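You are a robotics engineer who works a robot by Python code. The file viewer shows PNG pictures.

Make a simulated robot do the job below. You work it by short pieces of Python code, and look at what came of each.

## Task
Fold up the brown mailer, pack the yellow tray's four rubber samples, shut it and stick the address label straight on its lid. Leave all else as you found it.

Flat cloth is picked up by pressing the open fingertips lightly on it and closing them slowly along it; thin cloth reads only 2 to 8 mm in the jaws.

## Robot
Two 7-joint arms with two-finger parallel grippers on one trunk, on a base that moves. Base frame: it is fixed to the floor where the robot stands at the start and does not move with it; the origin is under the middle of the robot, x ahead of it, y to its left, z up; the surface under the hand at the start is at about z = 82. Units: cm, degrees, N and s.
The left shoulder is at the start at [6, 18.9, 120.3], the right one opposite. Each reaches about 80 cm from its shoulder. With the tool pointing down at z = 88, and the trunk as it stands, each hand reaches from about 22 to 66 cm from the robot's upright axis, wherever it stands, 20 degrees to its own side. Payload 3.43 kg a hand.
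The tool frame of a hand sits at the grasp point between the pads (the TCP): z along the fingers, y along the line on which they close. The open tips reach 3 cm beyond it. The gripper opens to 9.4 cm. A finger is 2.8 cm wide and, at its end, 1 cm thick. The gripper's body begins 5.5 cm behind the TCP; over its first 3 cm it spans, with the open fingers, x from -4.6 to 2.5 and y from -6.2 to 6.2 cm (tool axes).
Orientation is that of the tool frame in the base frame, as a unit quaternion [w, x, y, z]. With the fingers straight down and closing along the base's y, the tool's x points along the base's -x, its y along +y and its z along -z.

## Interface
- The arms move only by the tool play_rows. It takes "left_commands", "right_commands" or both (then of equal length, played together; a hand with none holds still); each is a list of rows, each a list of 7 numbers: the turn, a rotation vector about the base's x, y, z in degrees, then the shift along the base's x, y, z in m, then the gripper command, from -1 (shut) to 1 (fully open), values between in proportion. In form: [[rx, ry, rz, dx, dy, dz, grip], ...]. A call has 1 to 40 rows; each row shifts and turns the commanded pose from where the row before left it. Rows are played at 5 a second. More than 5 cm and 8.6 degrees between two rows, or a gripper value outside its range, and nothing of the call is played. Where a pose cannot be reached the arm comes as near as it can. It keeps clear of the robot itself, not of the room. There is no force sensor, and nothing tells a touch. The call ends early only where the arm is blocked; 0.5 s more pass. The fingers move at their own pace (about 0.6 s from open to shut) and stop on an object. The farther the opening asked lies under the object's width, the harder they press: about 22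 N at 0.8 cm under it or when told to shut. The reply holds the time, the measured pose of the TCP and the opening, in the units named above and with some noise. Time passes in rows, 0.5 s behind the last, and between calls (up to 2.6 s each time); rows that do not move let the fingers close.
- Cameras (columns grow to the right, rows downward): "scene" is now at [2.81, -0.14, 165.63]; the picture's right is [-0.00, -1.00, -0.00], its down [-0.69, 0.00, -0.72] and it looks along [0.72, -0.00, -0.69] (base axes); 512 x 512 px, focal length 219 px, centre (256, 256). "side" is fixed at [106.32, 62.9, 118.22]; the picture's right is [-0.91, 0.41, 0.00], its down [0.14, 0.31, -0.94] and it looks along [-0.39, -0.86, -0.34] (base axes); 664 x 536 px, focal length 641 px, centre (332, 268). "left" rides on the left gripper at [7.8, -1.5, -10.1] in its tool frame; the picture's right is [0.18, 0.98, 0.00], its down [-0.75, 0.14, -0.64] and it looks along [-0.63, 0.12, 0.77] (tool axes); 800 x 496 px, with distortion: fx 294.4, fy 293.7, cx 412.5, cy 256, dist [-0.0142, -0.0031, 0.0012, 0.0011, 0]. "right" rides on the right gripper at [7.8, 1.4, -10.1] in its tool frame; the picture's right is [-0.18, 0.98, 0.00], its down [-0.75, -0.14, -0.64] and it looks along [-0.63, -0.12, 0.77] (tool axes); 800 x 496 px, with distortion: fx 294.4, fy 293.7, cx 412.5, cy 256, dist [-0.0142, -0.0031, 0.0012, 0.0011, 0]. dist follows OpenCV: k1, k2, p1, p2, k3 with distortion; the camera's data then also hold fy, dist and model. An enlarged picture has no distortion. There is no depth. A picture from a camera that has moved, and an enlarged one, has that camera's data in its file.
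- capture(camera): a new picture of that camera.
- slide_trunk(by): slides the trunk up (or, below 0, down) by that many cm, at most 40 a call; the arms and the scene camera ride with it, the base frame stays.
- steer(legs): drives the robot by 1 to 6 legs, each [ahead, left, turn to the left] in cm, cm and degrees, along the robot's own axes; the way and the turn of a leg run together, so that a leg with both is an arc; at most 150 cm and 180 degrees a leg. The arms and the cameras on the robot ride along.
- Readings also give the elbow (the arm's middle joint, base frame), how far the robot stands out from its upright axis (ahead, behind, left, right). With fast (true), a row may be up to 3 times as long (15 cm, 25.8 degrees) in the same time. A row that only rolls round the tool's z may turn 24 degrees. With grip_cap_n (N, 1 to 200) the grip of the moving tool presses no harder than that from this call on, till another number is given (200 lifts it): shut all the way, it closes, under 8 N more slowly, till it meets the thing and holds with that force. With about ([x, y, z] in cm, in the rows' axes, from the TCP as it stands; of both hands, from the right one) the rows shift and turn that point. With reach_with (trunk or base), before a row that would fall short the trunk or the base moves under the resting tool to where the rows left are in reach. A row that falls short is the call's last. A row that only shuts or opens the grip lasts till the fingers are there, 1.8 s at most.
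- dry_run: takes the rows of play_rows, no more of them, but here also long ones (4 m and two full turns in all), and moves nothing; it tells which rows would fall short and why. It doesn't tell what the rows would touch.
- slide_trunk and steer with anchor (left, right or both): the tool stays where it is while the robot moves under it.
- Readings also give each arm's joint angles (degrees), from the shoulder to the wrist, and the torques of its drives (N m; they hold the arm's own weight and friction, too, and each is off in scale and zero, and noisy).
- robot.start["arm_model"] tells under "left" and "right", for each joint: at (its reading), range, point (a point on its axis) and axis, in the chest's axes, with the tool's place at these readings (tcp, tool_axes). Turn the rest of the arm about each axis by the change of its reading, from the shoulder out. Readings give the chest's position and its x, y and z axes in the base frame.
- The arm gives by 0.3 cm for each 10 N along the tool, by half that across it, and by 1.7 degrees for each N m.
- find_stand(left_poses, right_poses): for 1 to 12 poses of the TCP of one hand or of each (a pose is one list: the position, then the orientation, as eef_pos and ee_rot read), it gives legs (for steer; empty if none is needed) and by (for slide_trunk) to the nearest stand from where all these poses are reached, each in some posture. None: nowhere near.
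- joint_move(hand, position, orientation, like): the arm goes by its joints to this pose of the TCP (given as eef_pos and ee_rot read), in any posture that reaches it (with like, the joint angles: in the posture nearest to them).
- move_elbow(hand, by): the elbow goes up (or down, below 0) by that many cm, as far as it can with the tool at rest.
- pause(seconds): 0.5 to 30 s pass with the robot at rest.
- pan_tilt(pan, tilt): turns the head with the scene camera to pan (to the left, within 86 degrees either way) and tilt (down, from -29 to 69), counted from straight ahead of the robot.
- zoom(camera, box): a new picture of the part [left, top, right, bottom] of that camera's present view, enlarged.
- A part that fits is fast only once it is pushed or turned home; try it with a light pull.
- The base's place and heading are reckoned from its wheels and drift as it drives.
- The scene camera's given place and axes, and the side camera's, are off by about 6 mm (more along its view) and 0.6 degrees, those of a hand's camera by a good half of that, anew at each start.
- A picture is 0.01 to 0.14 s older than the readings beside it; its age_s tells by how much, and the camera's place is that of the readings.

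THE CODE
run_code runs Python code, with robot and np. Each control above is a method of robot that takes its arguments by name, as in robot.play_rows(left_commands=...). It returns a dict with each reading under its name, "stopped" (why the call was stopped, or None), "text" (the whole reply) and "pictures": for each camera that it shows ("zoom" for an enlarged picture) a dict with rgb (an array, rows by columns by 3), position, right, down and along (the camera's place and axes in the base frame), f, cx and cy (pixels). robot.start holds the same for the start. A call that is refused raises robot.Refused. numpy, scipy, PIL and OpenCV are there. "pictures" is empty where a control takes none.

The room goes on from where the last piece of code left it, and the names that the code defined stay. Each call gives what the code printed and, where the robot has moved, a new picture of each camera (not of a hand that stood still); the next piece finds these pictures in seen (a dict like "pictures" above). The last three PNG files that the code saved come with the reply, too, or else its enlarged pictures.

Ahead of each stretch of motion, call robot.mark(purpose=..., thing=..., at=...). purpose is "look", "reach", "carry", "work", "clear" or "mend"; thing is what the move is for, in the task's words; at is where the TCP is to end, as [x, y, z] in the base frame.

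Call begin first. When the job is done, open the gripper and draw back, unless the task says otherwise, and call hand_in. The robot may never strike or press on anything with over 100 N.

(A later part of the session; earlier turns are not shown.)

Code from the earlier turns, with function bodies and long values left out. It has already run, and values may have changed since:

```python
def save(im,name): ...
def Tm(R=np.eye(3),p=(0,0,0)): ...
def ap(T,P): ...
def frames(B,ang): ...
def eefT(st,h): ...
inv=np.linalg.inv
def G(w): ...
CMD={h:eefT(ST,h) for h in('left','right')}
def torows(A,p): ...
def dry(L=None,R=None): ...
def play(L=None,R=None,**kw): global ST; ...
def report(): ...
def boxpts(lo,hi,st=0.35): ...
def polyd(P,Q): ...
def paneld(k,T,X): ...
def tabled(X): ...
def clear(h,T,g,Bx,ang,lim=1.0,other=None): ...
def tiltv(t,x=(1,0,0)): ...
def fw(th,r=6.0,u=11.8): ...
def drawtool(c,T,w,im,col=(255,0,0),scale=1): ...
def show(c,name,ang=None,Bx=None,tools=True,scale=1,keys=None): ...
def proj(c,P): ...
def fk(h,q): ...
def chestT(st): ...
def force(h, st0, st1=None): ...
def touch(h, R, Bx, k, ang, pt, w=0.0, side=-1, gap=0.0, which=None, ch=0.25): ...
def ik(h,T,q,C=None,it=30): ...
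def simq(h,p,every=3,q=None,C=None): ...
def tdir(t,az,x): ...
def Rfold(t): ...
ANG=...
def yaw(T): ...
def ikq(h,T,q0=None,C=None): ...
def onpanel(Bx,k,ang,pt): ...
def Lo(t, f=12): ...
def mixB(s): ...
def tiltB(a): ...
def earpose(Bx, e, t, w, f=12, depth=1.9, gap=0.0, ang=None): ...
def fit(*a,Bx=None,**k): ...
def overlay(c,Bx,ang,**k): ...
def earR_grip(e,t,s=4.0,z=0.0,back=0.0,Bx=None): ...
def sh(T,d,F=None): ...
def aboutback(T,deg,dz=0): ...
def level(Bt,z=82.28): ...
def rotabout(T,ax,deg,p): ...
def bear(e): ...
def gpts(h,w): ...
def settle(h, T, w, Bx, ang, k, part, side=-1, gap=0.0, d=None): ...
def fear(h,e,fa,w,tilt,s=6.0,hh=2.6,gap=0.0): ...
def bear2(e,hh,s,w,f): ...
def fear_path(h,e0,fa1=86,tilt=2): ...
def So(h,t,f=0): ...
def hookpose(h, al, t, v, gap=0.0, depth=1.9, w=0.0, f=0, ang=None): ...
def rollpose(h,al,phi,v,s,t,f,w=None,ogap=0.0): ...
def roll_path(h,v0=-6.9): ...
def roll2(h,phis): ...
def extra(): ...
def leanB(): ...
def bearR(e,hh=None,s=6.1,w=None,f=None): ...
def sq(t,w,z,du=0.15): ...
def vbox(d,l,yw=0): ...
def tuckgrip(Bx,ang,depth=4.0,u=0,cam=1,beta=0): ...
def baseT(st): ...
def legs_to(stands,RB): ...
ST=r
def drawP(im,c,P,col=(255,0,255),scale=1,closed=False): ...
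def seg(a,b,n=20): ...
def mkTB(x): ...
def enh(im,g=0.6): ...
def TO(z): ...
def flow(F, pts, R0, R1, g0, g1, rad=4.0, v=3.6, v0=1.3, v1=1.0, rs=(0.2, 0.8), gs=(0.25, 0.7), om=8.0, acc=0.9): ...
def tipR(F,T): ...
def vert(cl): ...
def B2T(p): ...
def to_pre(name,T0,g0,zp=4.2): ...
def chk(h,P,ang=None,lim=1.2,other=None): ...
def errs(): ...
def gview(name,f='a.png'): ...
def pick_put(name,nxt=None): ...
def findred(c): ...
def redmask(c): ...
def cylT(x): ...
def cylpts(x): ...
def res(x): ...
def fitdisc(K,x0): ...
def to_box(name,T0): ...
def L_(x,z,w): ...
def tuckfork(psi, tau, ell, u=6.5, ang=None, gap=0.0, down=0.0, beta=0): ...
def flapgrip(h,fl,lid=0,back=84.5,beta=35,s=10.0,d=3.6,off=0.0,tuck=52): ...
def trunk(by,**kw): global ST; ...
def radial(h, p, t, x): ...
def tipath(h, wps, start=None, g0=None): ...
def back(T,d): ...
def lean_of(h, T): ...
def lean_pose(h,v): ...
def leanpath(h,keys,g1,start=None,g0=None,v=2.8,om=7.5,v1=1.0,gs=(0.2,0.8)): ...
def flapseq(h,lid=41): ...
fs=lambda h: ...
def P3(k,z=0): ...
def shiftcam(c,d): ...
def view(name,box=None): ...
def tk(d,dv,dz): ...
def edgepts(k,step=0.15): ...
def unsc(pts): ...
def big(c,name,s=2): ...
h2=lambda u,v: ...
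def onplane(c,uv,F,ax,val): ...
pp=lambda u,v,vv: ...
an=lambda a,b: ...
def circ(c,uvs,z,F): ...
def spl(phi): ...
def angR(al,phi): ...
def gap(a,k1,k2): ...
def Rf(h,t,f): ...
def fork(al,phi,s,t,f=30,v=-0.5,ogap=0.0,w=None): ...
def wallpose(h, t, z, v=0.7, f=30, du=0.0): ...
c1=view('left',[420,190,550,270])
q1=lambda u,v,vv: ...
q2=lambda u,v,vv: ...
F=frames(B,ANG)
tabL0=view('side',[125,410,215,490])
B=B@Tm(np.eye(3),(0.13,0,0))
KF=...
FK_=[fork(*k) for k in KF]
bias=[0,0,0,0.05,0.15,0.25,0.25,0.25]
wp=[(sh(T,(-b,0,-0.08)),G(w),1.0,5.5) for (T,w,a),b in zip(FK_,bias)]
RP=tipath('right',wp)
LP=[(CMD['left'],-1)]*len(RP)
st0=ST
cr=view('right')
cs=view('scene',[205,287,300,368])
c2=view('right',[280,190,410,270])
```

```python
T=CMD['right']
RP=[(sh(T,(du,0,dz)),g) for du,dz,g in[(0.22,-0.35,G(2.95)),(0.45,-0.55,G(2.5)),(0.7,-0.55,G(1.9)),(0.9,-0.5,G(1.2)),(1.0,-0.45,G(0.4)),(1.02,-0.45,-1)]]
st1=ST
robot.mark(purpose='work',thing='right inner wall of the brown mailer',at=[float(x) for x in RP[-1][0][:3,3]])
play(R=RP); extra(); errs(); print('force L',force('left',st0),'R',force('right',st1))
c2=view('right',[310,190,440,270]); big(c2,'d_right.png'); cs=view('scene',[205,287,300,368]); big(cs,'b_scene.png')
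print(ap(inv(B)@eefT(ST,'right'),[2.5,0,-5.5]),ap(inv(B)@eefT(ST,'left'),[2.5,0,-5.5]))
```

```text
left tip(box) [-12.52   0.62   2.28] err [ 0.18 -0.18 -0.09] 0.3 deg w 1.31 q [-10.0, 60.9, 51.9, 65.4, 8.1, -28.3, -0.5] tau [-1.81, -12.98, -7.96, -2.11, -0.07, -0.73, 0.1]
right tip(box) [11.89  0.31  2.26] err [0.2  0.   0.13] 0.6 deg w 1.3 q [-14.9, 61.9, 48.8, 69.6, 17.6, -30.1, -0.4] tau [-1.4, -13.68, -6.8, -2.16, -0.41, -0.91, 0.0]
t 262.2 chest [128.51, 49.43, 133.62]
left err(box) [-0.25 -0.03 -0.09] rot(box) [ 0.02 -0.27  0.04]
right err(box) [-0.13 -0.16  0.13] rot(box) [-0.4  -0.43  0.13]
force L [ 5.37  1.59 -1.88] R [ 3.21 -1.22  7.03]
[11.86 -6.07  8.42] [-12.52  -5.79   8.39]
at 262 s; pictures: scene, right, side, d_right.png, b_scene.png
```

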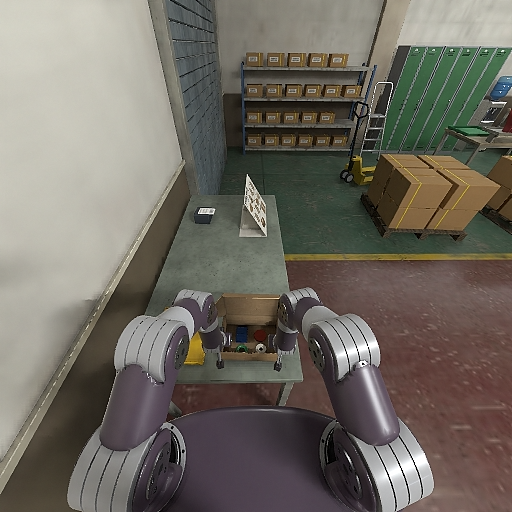

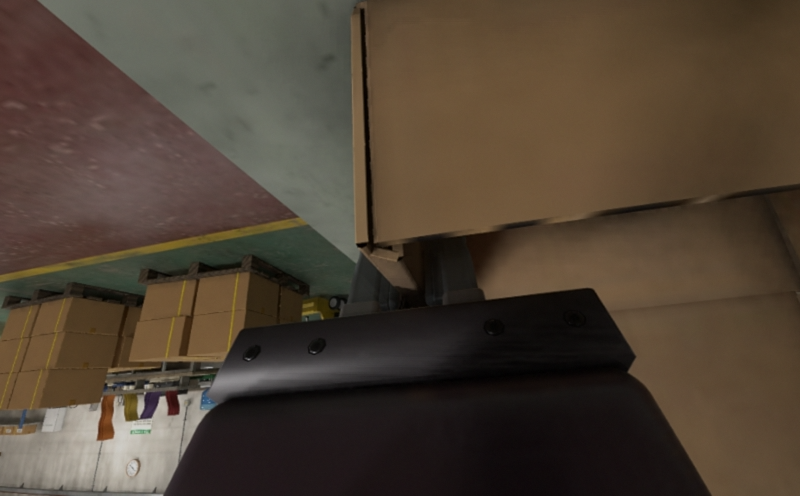

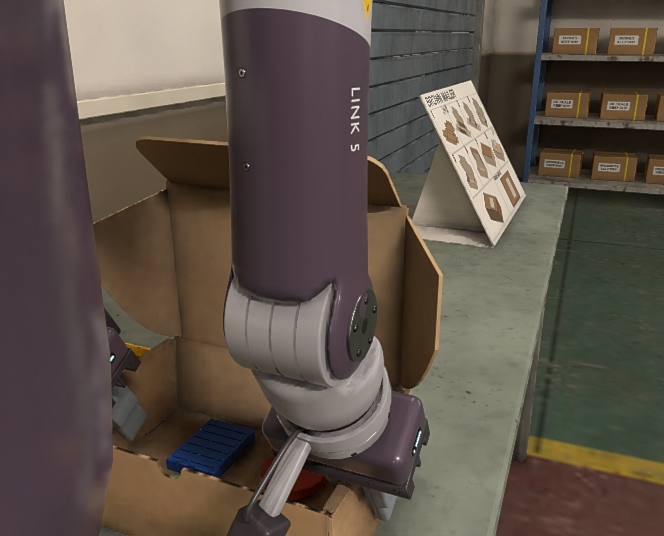

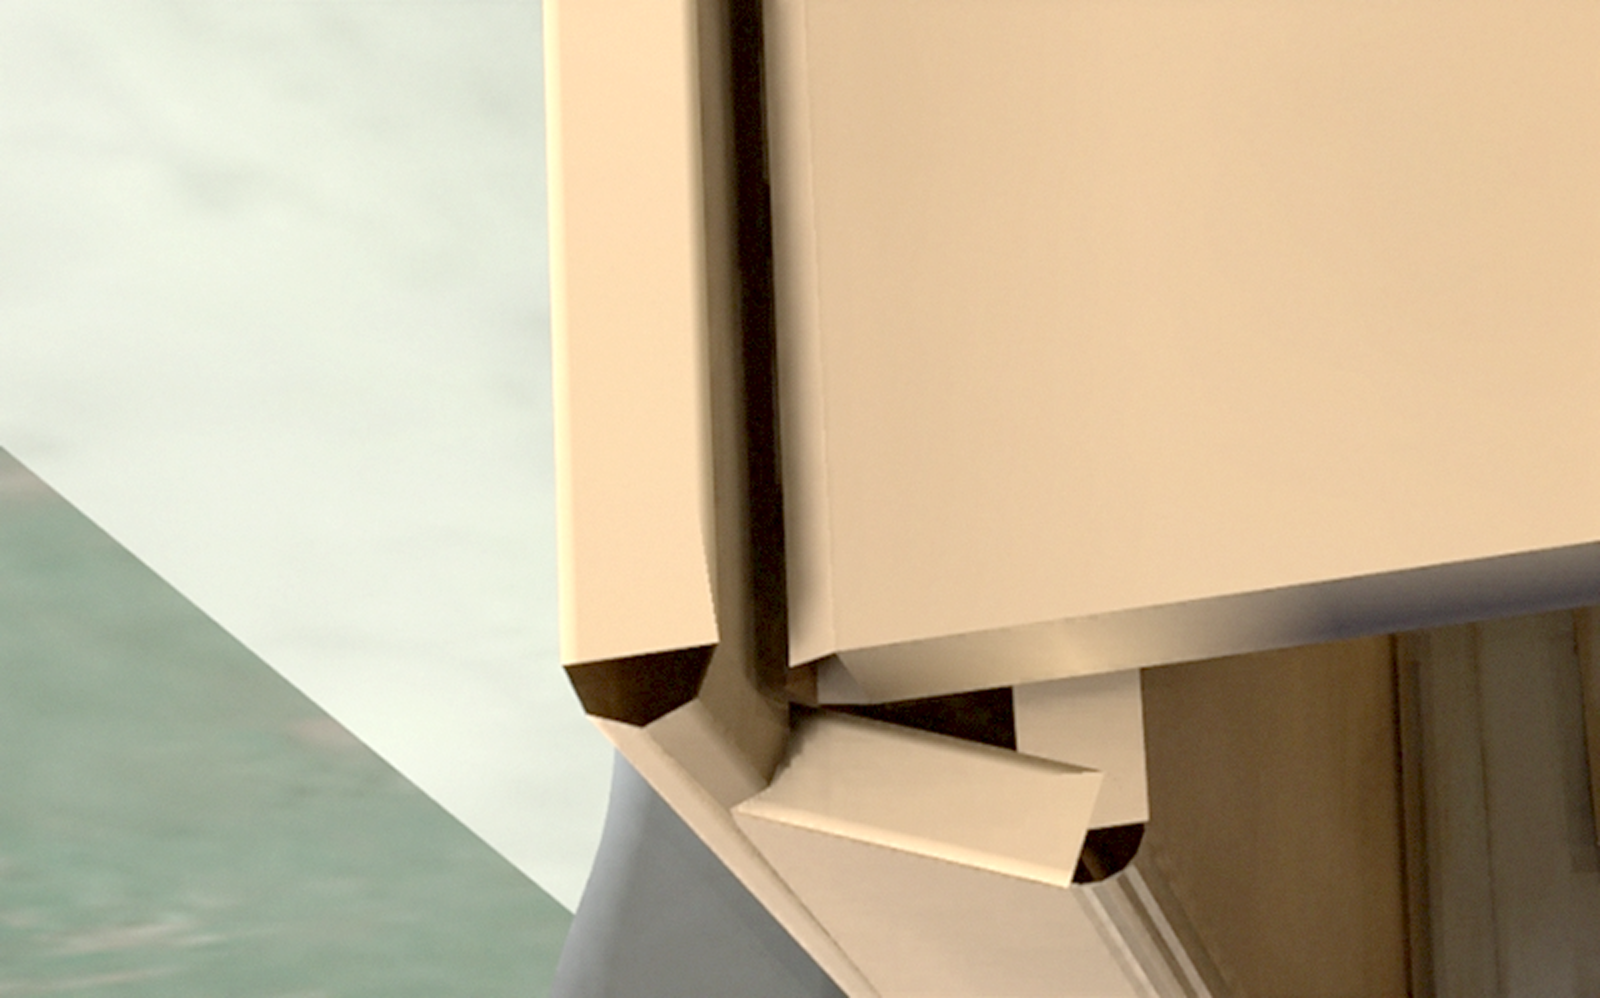

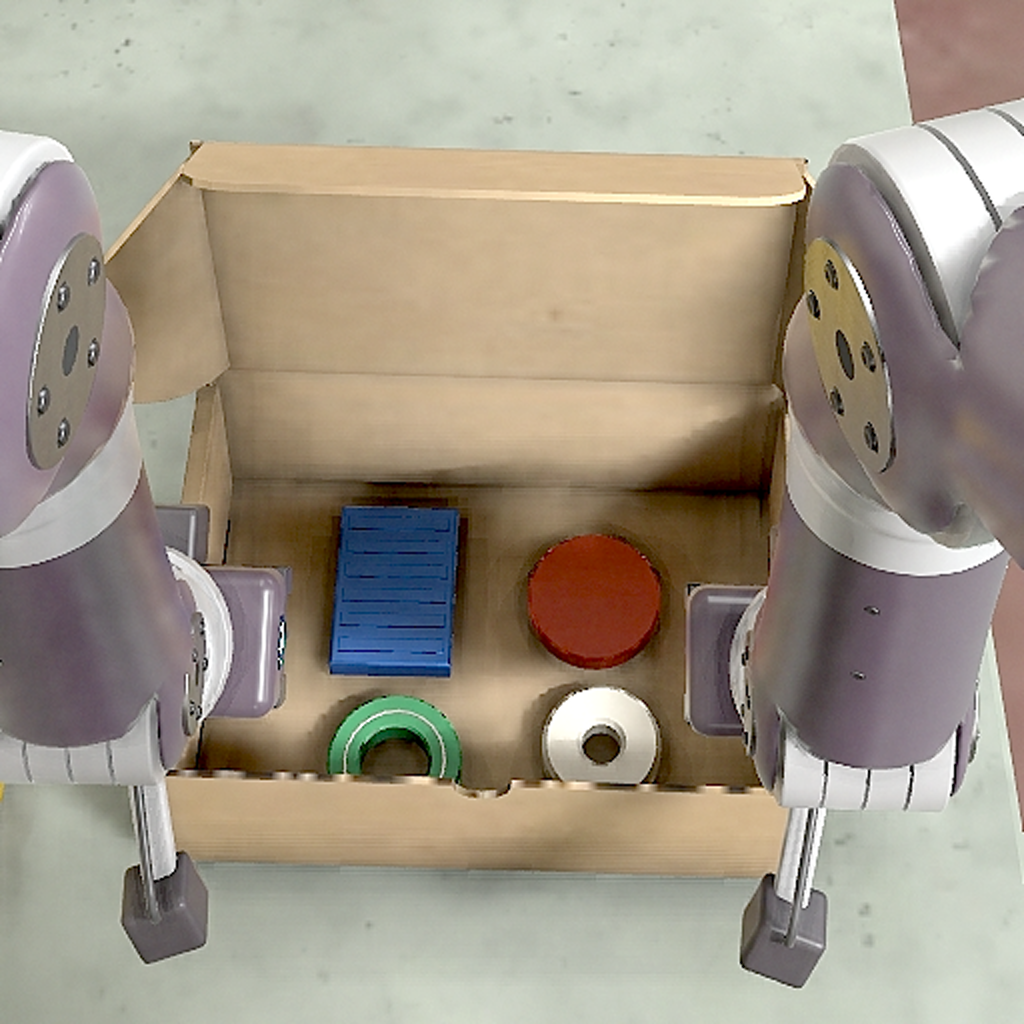

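```python
PP={}
for h,sg in(('left',-1),('right',1)):
    uc=ap(inv(B)@CMD[h],[1,0,-1])[0]; P=[]
    for t,dz in[(2.5,0.25),(5,0.5),(7,0.8),(7,1.1),(7,1.35),(7,1.55)]:
        P.append((sh(rotabout(CMD[h],(0,1,0),-sg*t,(uc,0,5.1)),(0,0,-dz)),-1))
    PP[h]=P
st2=ST; C0=dict(CMD)
robot.mark(purpose='work',thing='tops of the side walls of the brown mailer',at=[float(x) for x in PP['right'][-1][0][:3,3]])
play(L=PP['left'],R=PP['right'],grip_cap_n=9); extra(); errs(); print('force L',force('left',st2),'R',force('right',st2))
c2=view('right',[310,205,440,285]); big(c2,'d_right.png'); c1=view('left',[410,200,540,280]); big(c1,'d_left.png')
c3=view('side',[125,410,215,490]); big(c3,'d_side.png')
print(ap(inv(B)@eefT(ST,'right'),[2.5,0,-5.5]),ap(inv(B)@eefT(ST,'left'),[2.5,0,-5.5]))
```

```text
left tip(box) [-12.92   0.49   1.64] err [ 0.36 -0.2   0.81] 1.6 deg w 1.75 q [-12.7, 64.6, 48.6, 64.3, 21.6, -27.8, -13.4] tau [-6.06, -4.79, -4.25, -0.02, -0.89, 1.59, -0.15]
right tip(box) [12.25  0.11  1.6 ] err [0.31 0.16 1.01] 1.1 deg w 1.83 q [-17.7, 66.4, 44.2, 68.8, 31.3, -29.3, -13.4] tau [-5.7, -6.51, -3.39, -1.32, -1.14, 1.72, -0.17]
t 263.7 chest [128.8, 49.64, 133.62]
left err(box) [-0.38 -0.16  0.81] rot(box) [-0.21 -1.55 -0.26]
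right err(box) [-0.07 -0.34  1.01] rot(box) [-0.8   0.63  0.29]
force L [  9.03   2.95 -22.87] R [ -9.51   1.32 -21.87]
[11.61 -6.22  7.76] [-12.34  -5.9    7.75]
at 264 s; pictures: scene, right, left, side, d_right.png, d_left.png, d_side.png
```

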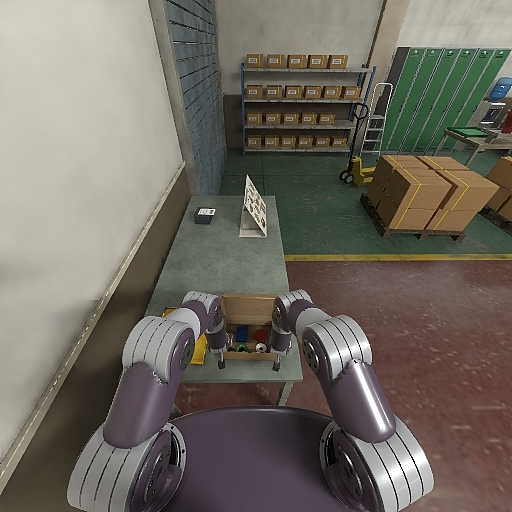

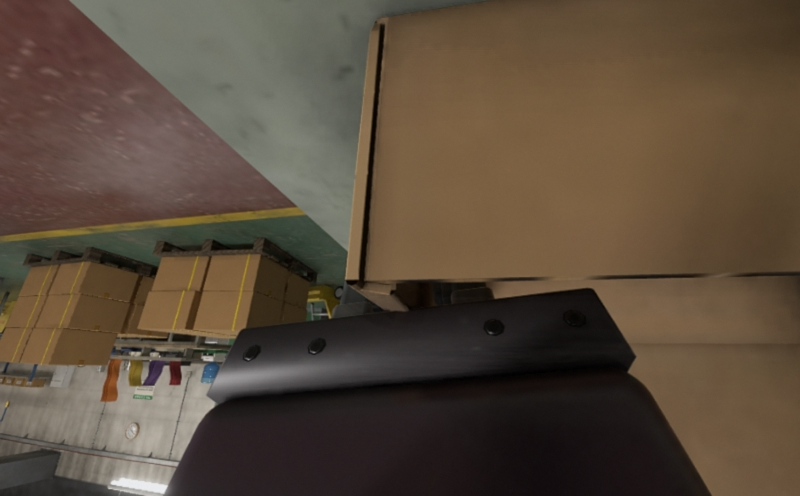

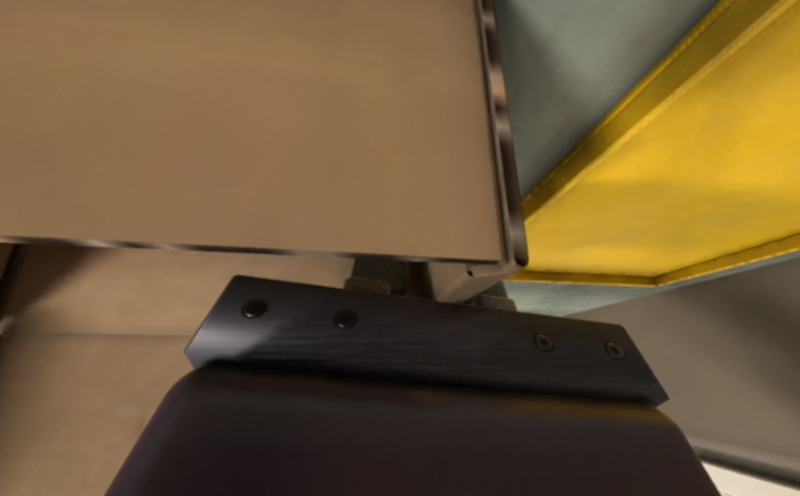

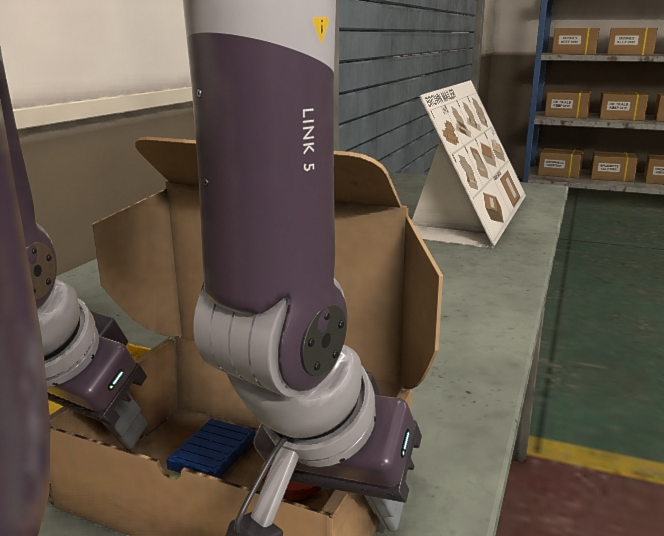

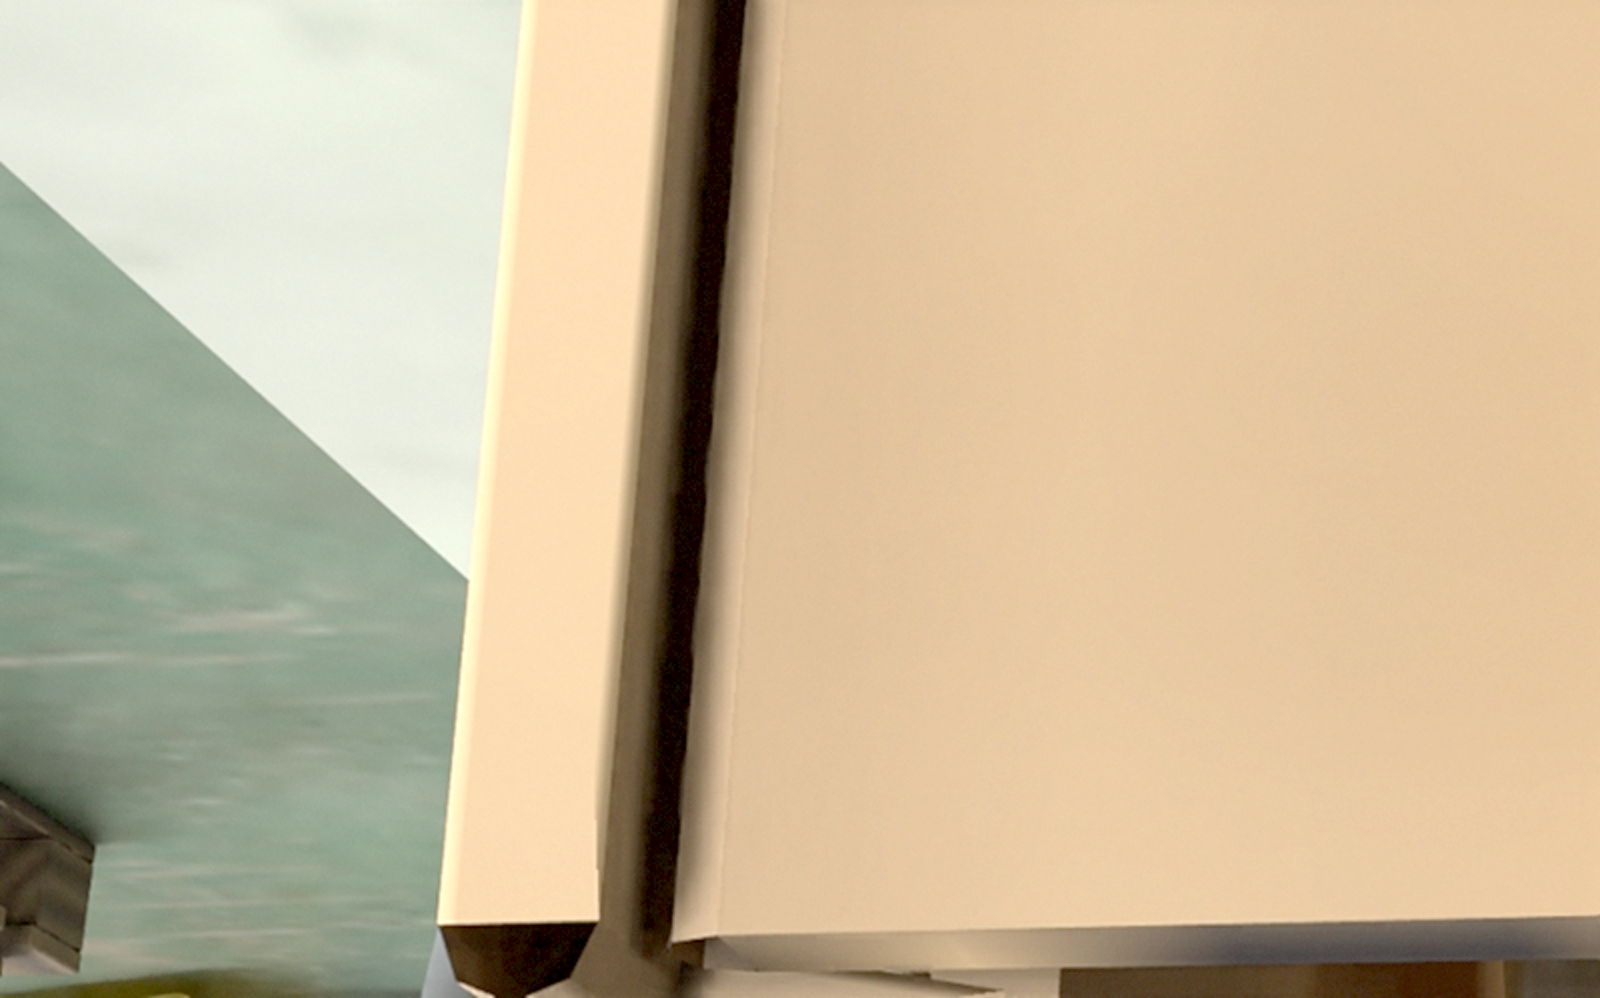

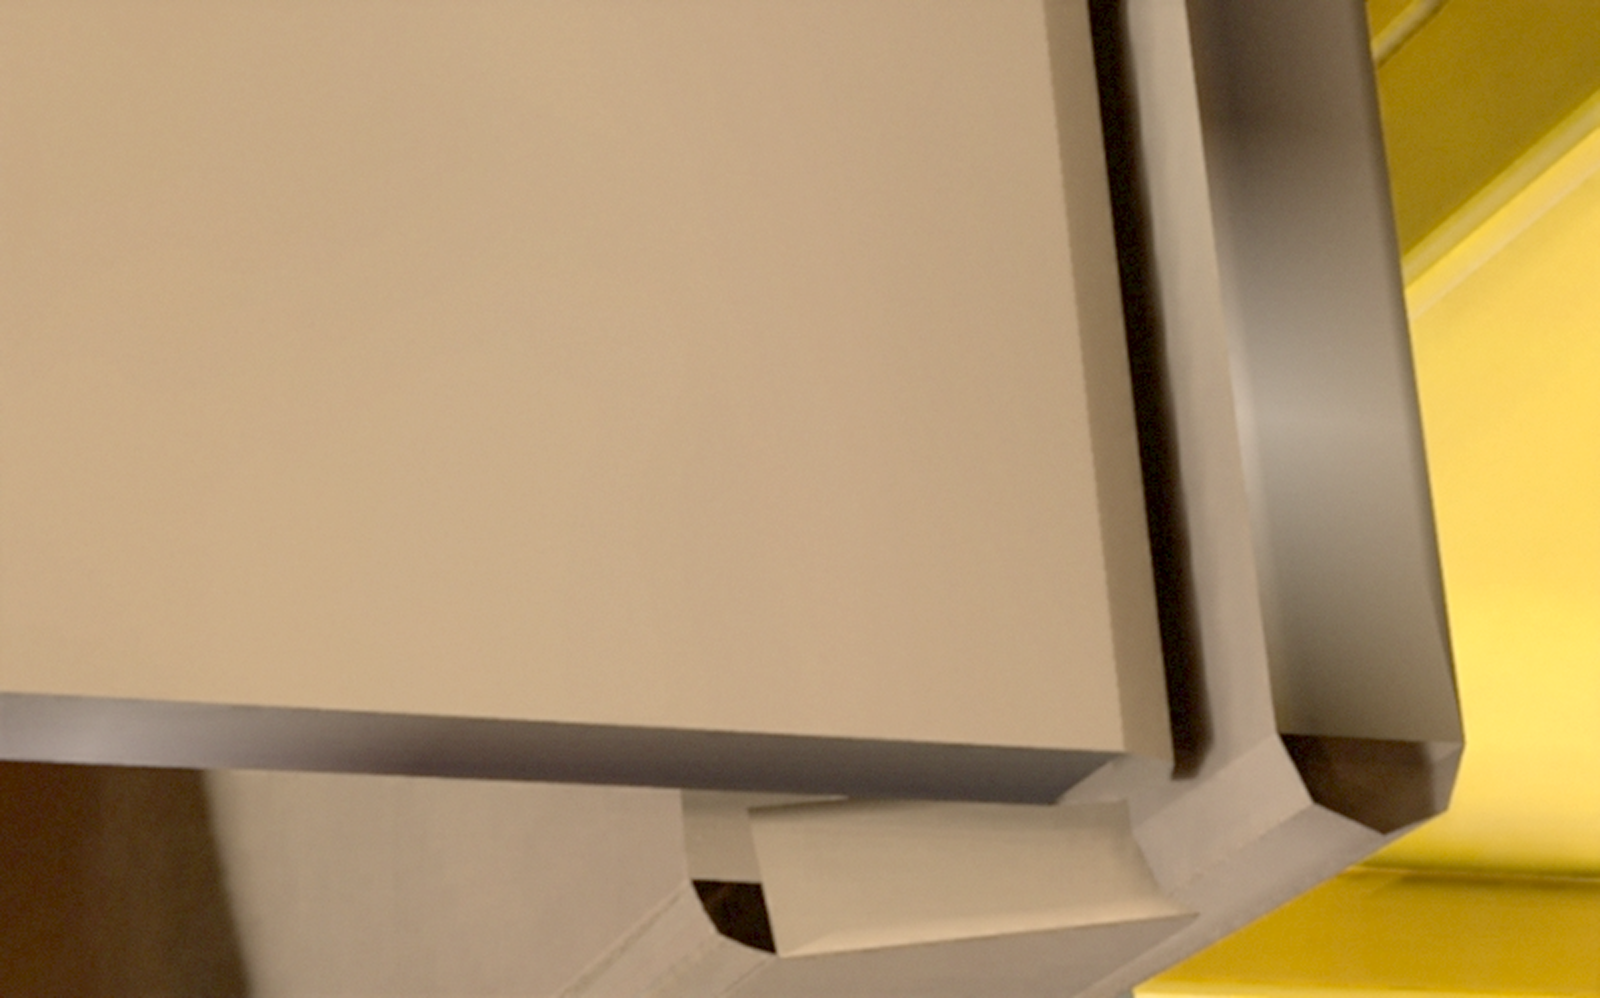

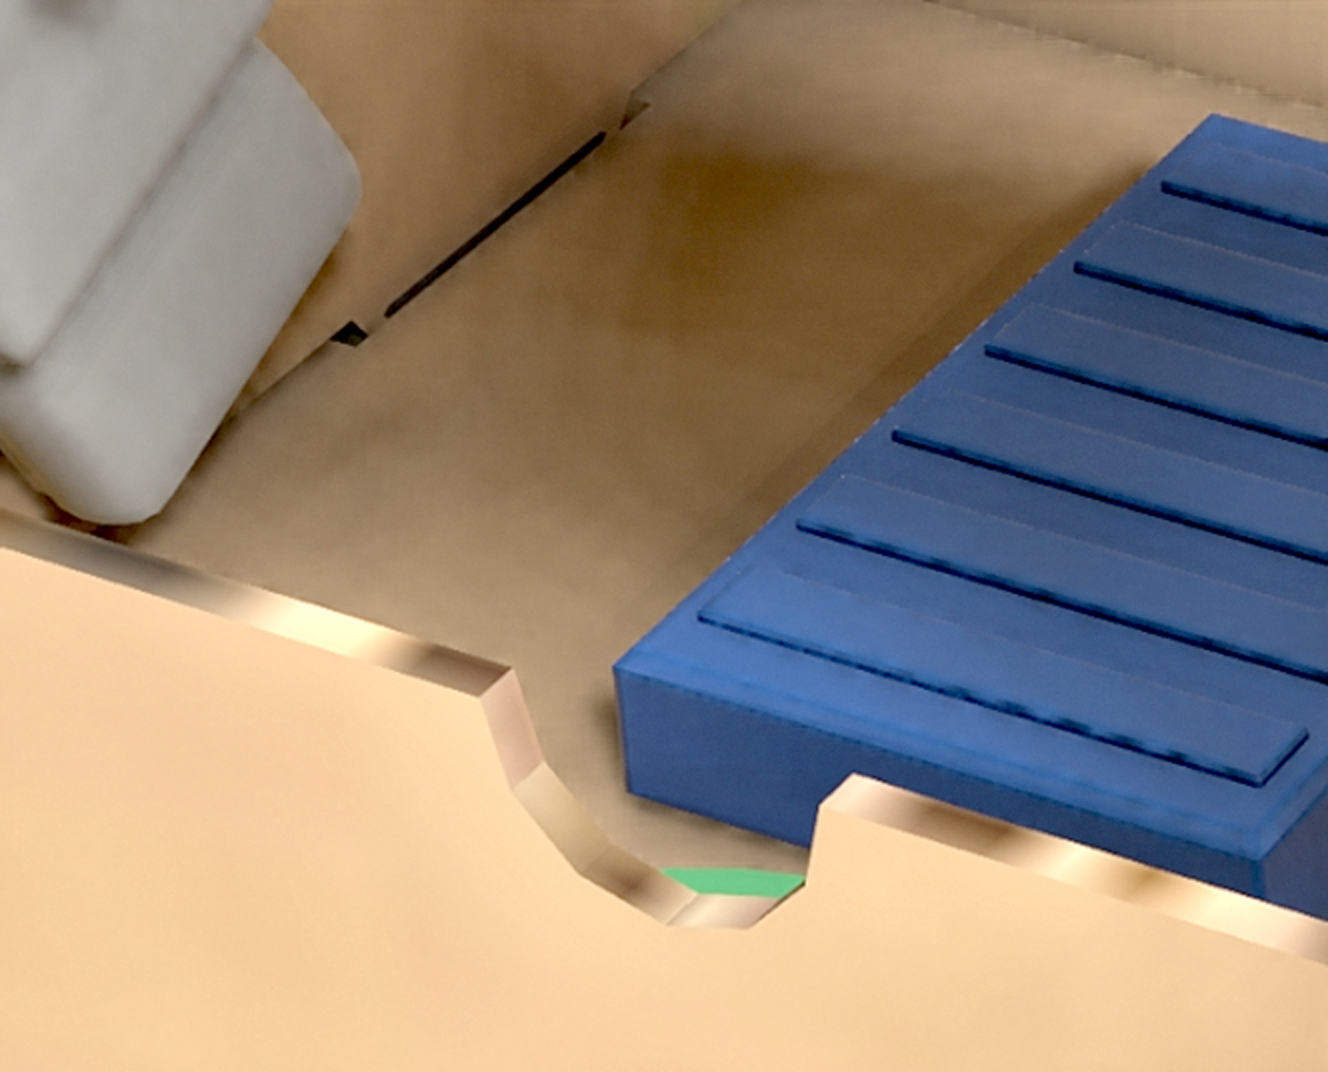

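```python
c2=view('right',[310,245,440,325]); big(c2,'d_right.png')
print('L',an(q1(1197,914,-7.94),q1(777,955,-7.94)),'front',an(q1(1125,752,-8.5),q1(0,690,-8.5)),q1(777,955,-7.94),q1(1197,914,-7.94))
c3=view('scene',[215,325,245,355]); big(c3,'d_scene.png')
```

```text
L 7.7902724243187365 front -0.22908477640573668 [-12.22  -7.94   7.78] [-12.83  -7.94   7.7 ]
at 264 s; pictures: d_right.png, d_scene.png
```

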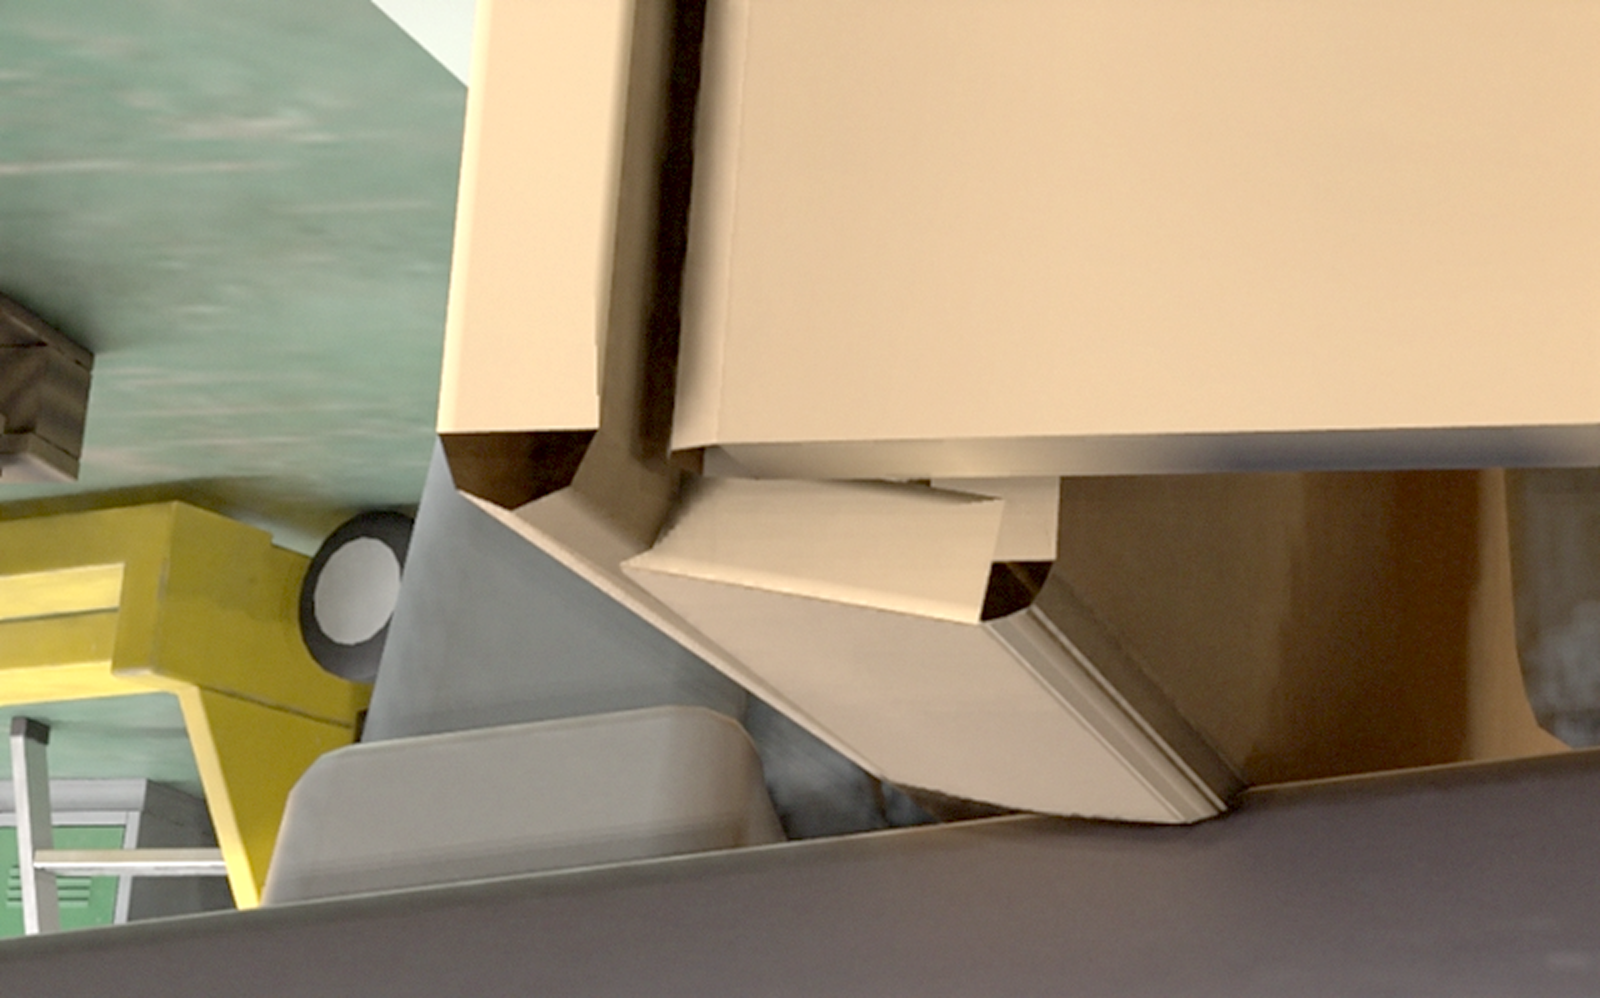

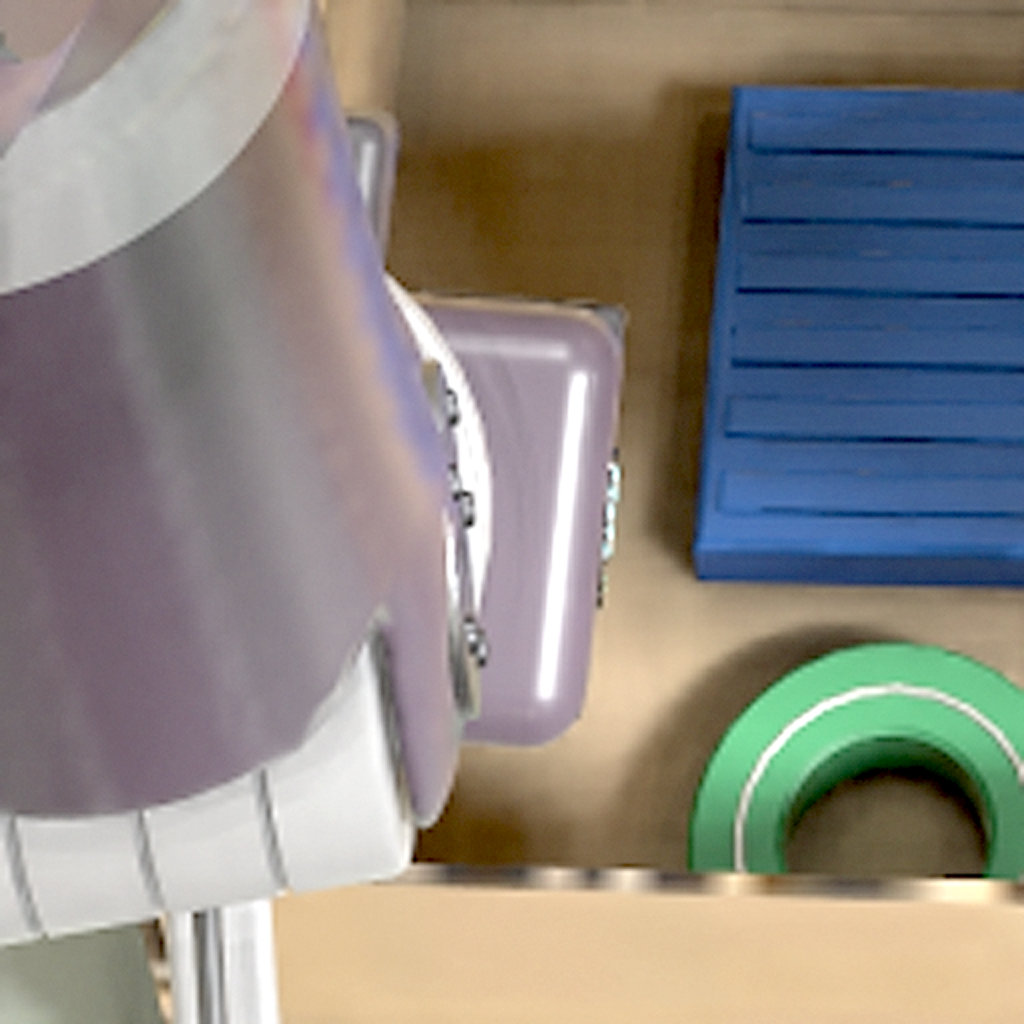

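```python
print('R before',an(q2(980,622,-7.94),q2(622,566,-7.94)),'front',an(q2(1600,424,-8.5),q2(716,444,-8.5)))
LP=[(sh(CMD['left'],(0,0,-d)),-1) for d in(0.3,0.6)]; RP=[(sh(CMD['right'],(0,0,-d)),-1) for d in(0.35,0.7)]
robot.mark(purpose='work',thing='tops of the side walls of the brown mailer',at=[float(x) for x in RP[-1][0][:3,3]])
play(L=LP,R=RP); extra(); errs(); print('force L',force('left',st2),'R',force('right',st2))
c2=view('right',[310,245,440,325]); big(c2,'d_right.png'); c1=view('left',[420,230,550,310]); big(c1,'d_left.png')
c3=view('side',[125,410,215,490]); big(c3,'d_side.png')
print(ap(inv(B)@eefT(ST,'right'),[2.5,0,-5.5]),ap(inv(B)@eefT(ST,'left'),[2.5,0,-5.5]))
```

```text
R before -9.24158120223929 front 0.3112826925461219
left tip(box) [-12.87   0.42   1.46] err [ 0.36 -0.14  1.25] 1.8 deg w 1.75 q [-12.6, 65.3, 48.0, 63.8, 21.9, -26.8, -13.7] tau [-6.09, -1.59, -1.64, 1.12, -0.97, 2.42, -0.32]
right tip(box) [12.18  0.17  1.35] err [0.28 0.06 1.48] 1.6 deg w 1.83 q [-17.4, 67.1, 43.6, 68.3, 31.6, -28.2, -13.8] tau [-5.87, -1.59, -0.48, 0.32, -1.08, 2.46, -0.11]
t 264.4 chest [129.07, 49.87, 133.67]
left err(box) [-0.33 -0.19  1.25] rot(box) [-0.74 -1.66 -0.07]
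right err(box) [-0.13 -0.26  1.48] rot(box) [-1.37  0.84  0.23]
force L [  9.18   2.68 -30.1 ] R [ -8.66   2.35 -33.15]
[11.55 -6.1   7.58] [-12.29  -5.91   7.63]
at 264 s; pictures: scene, side, d_right.png, d_left.png, d_side.png
```

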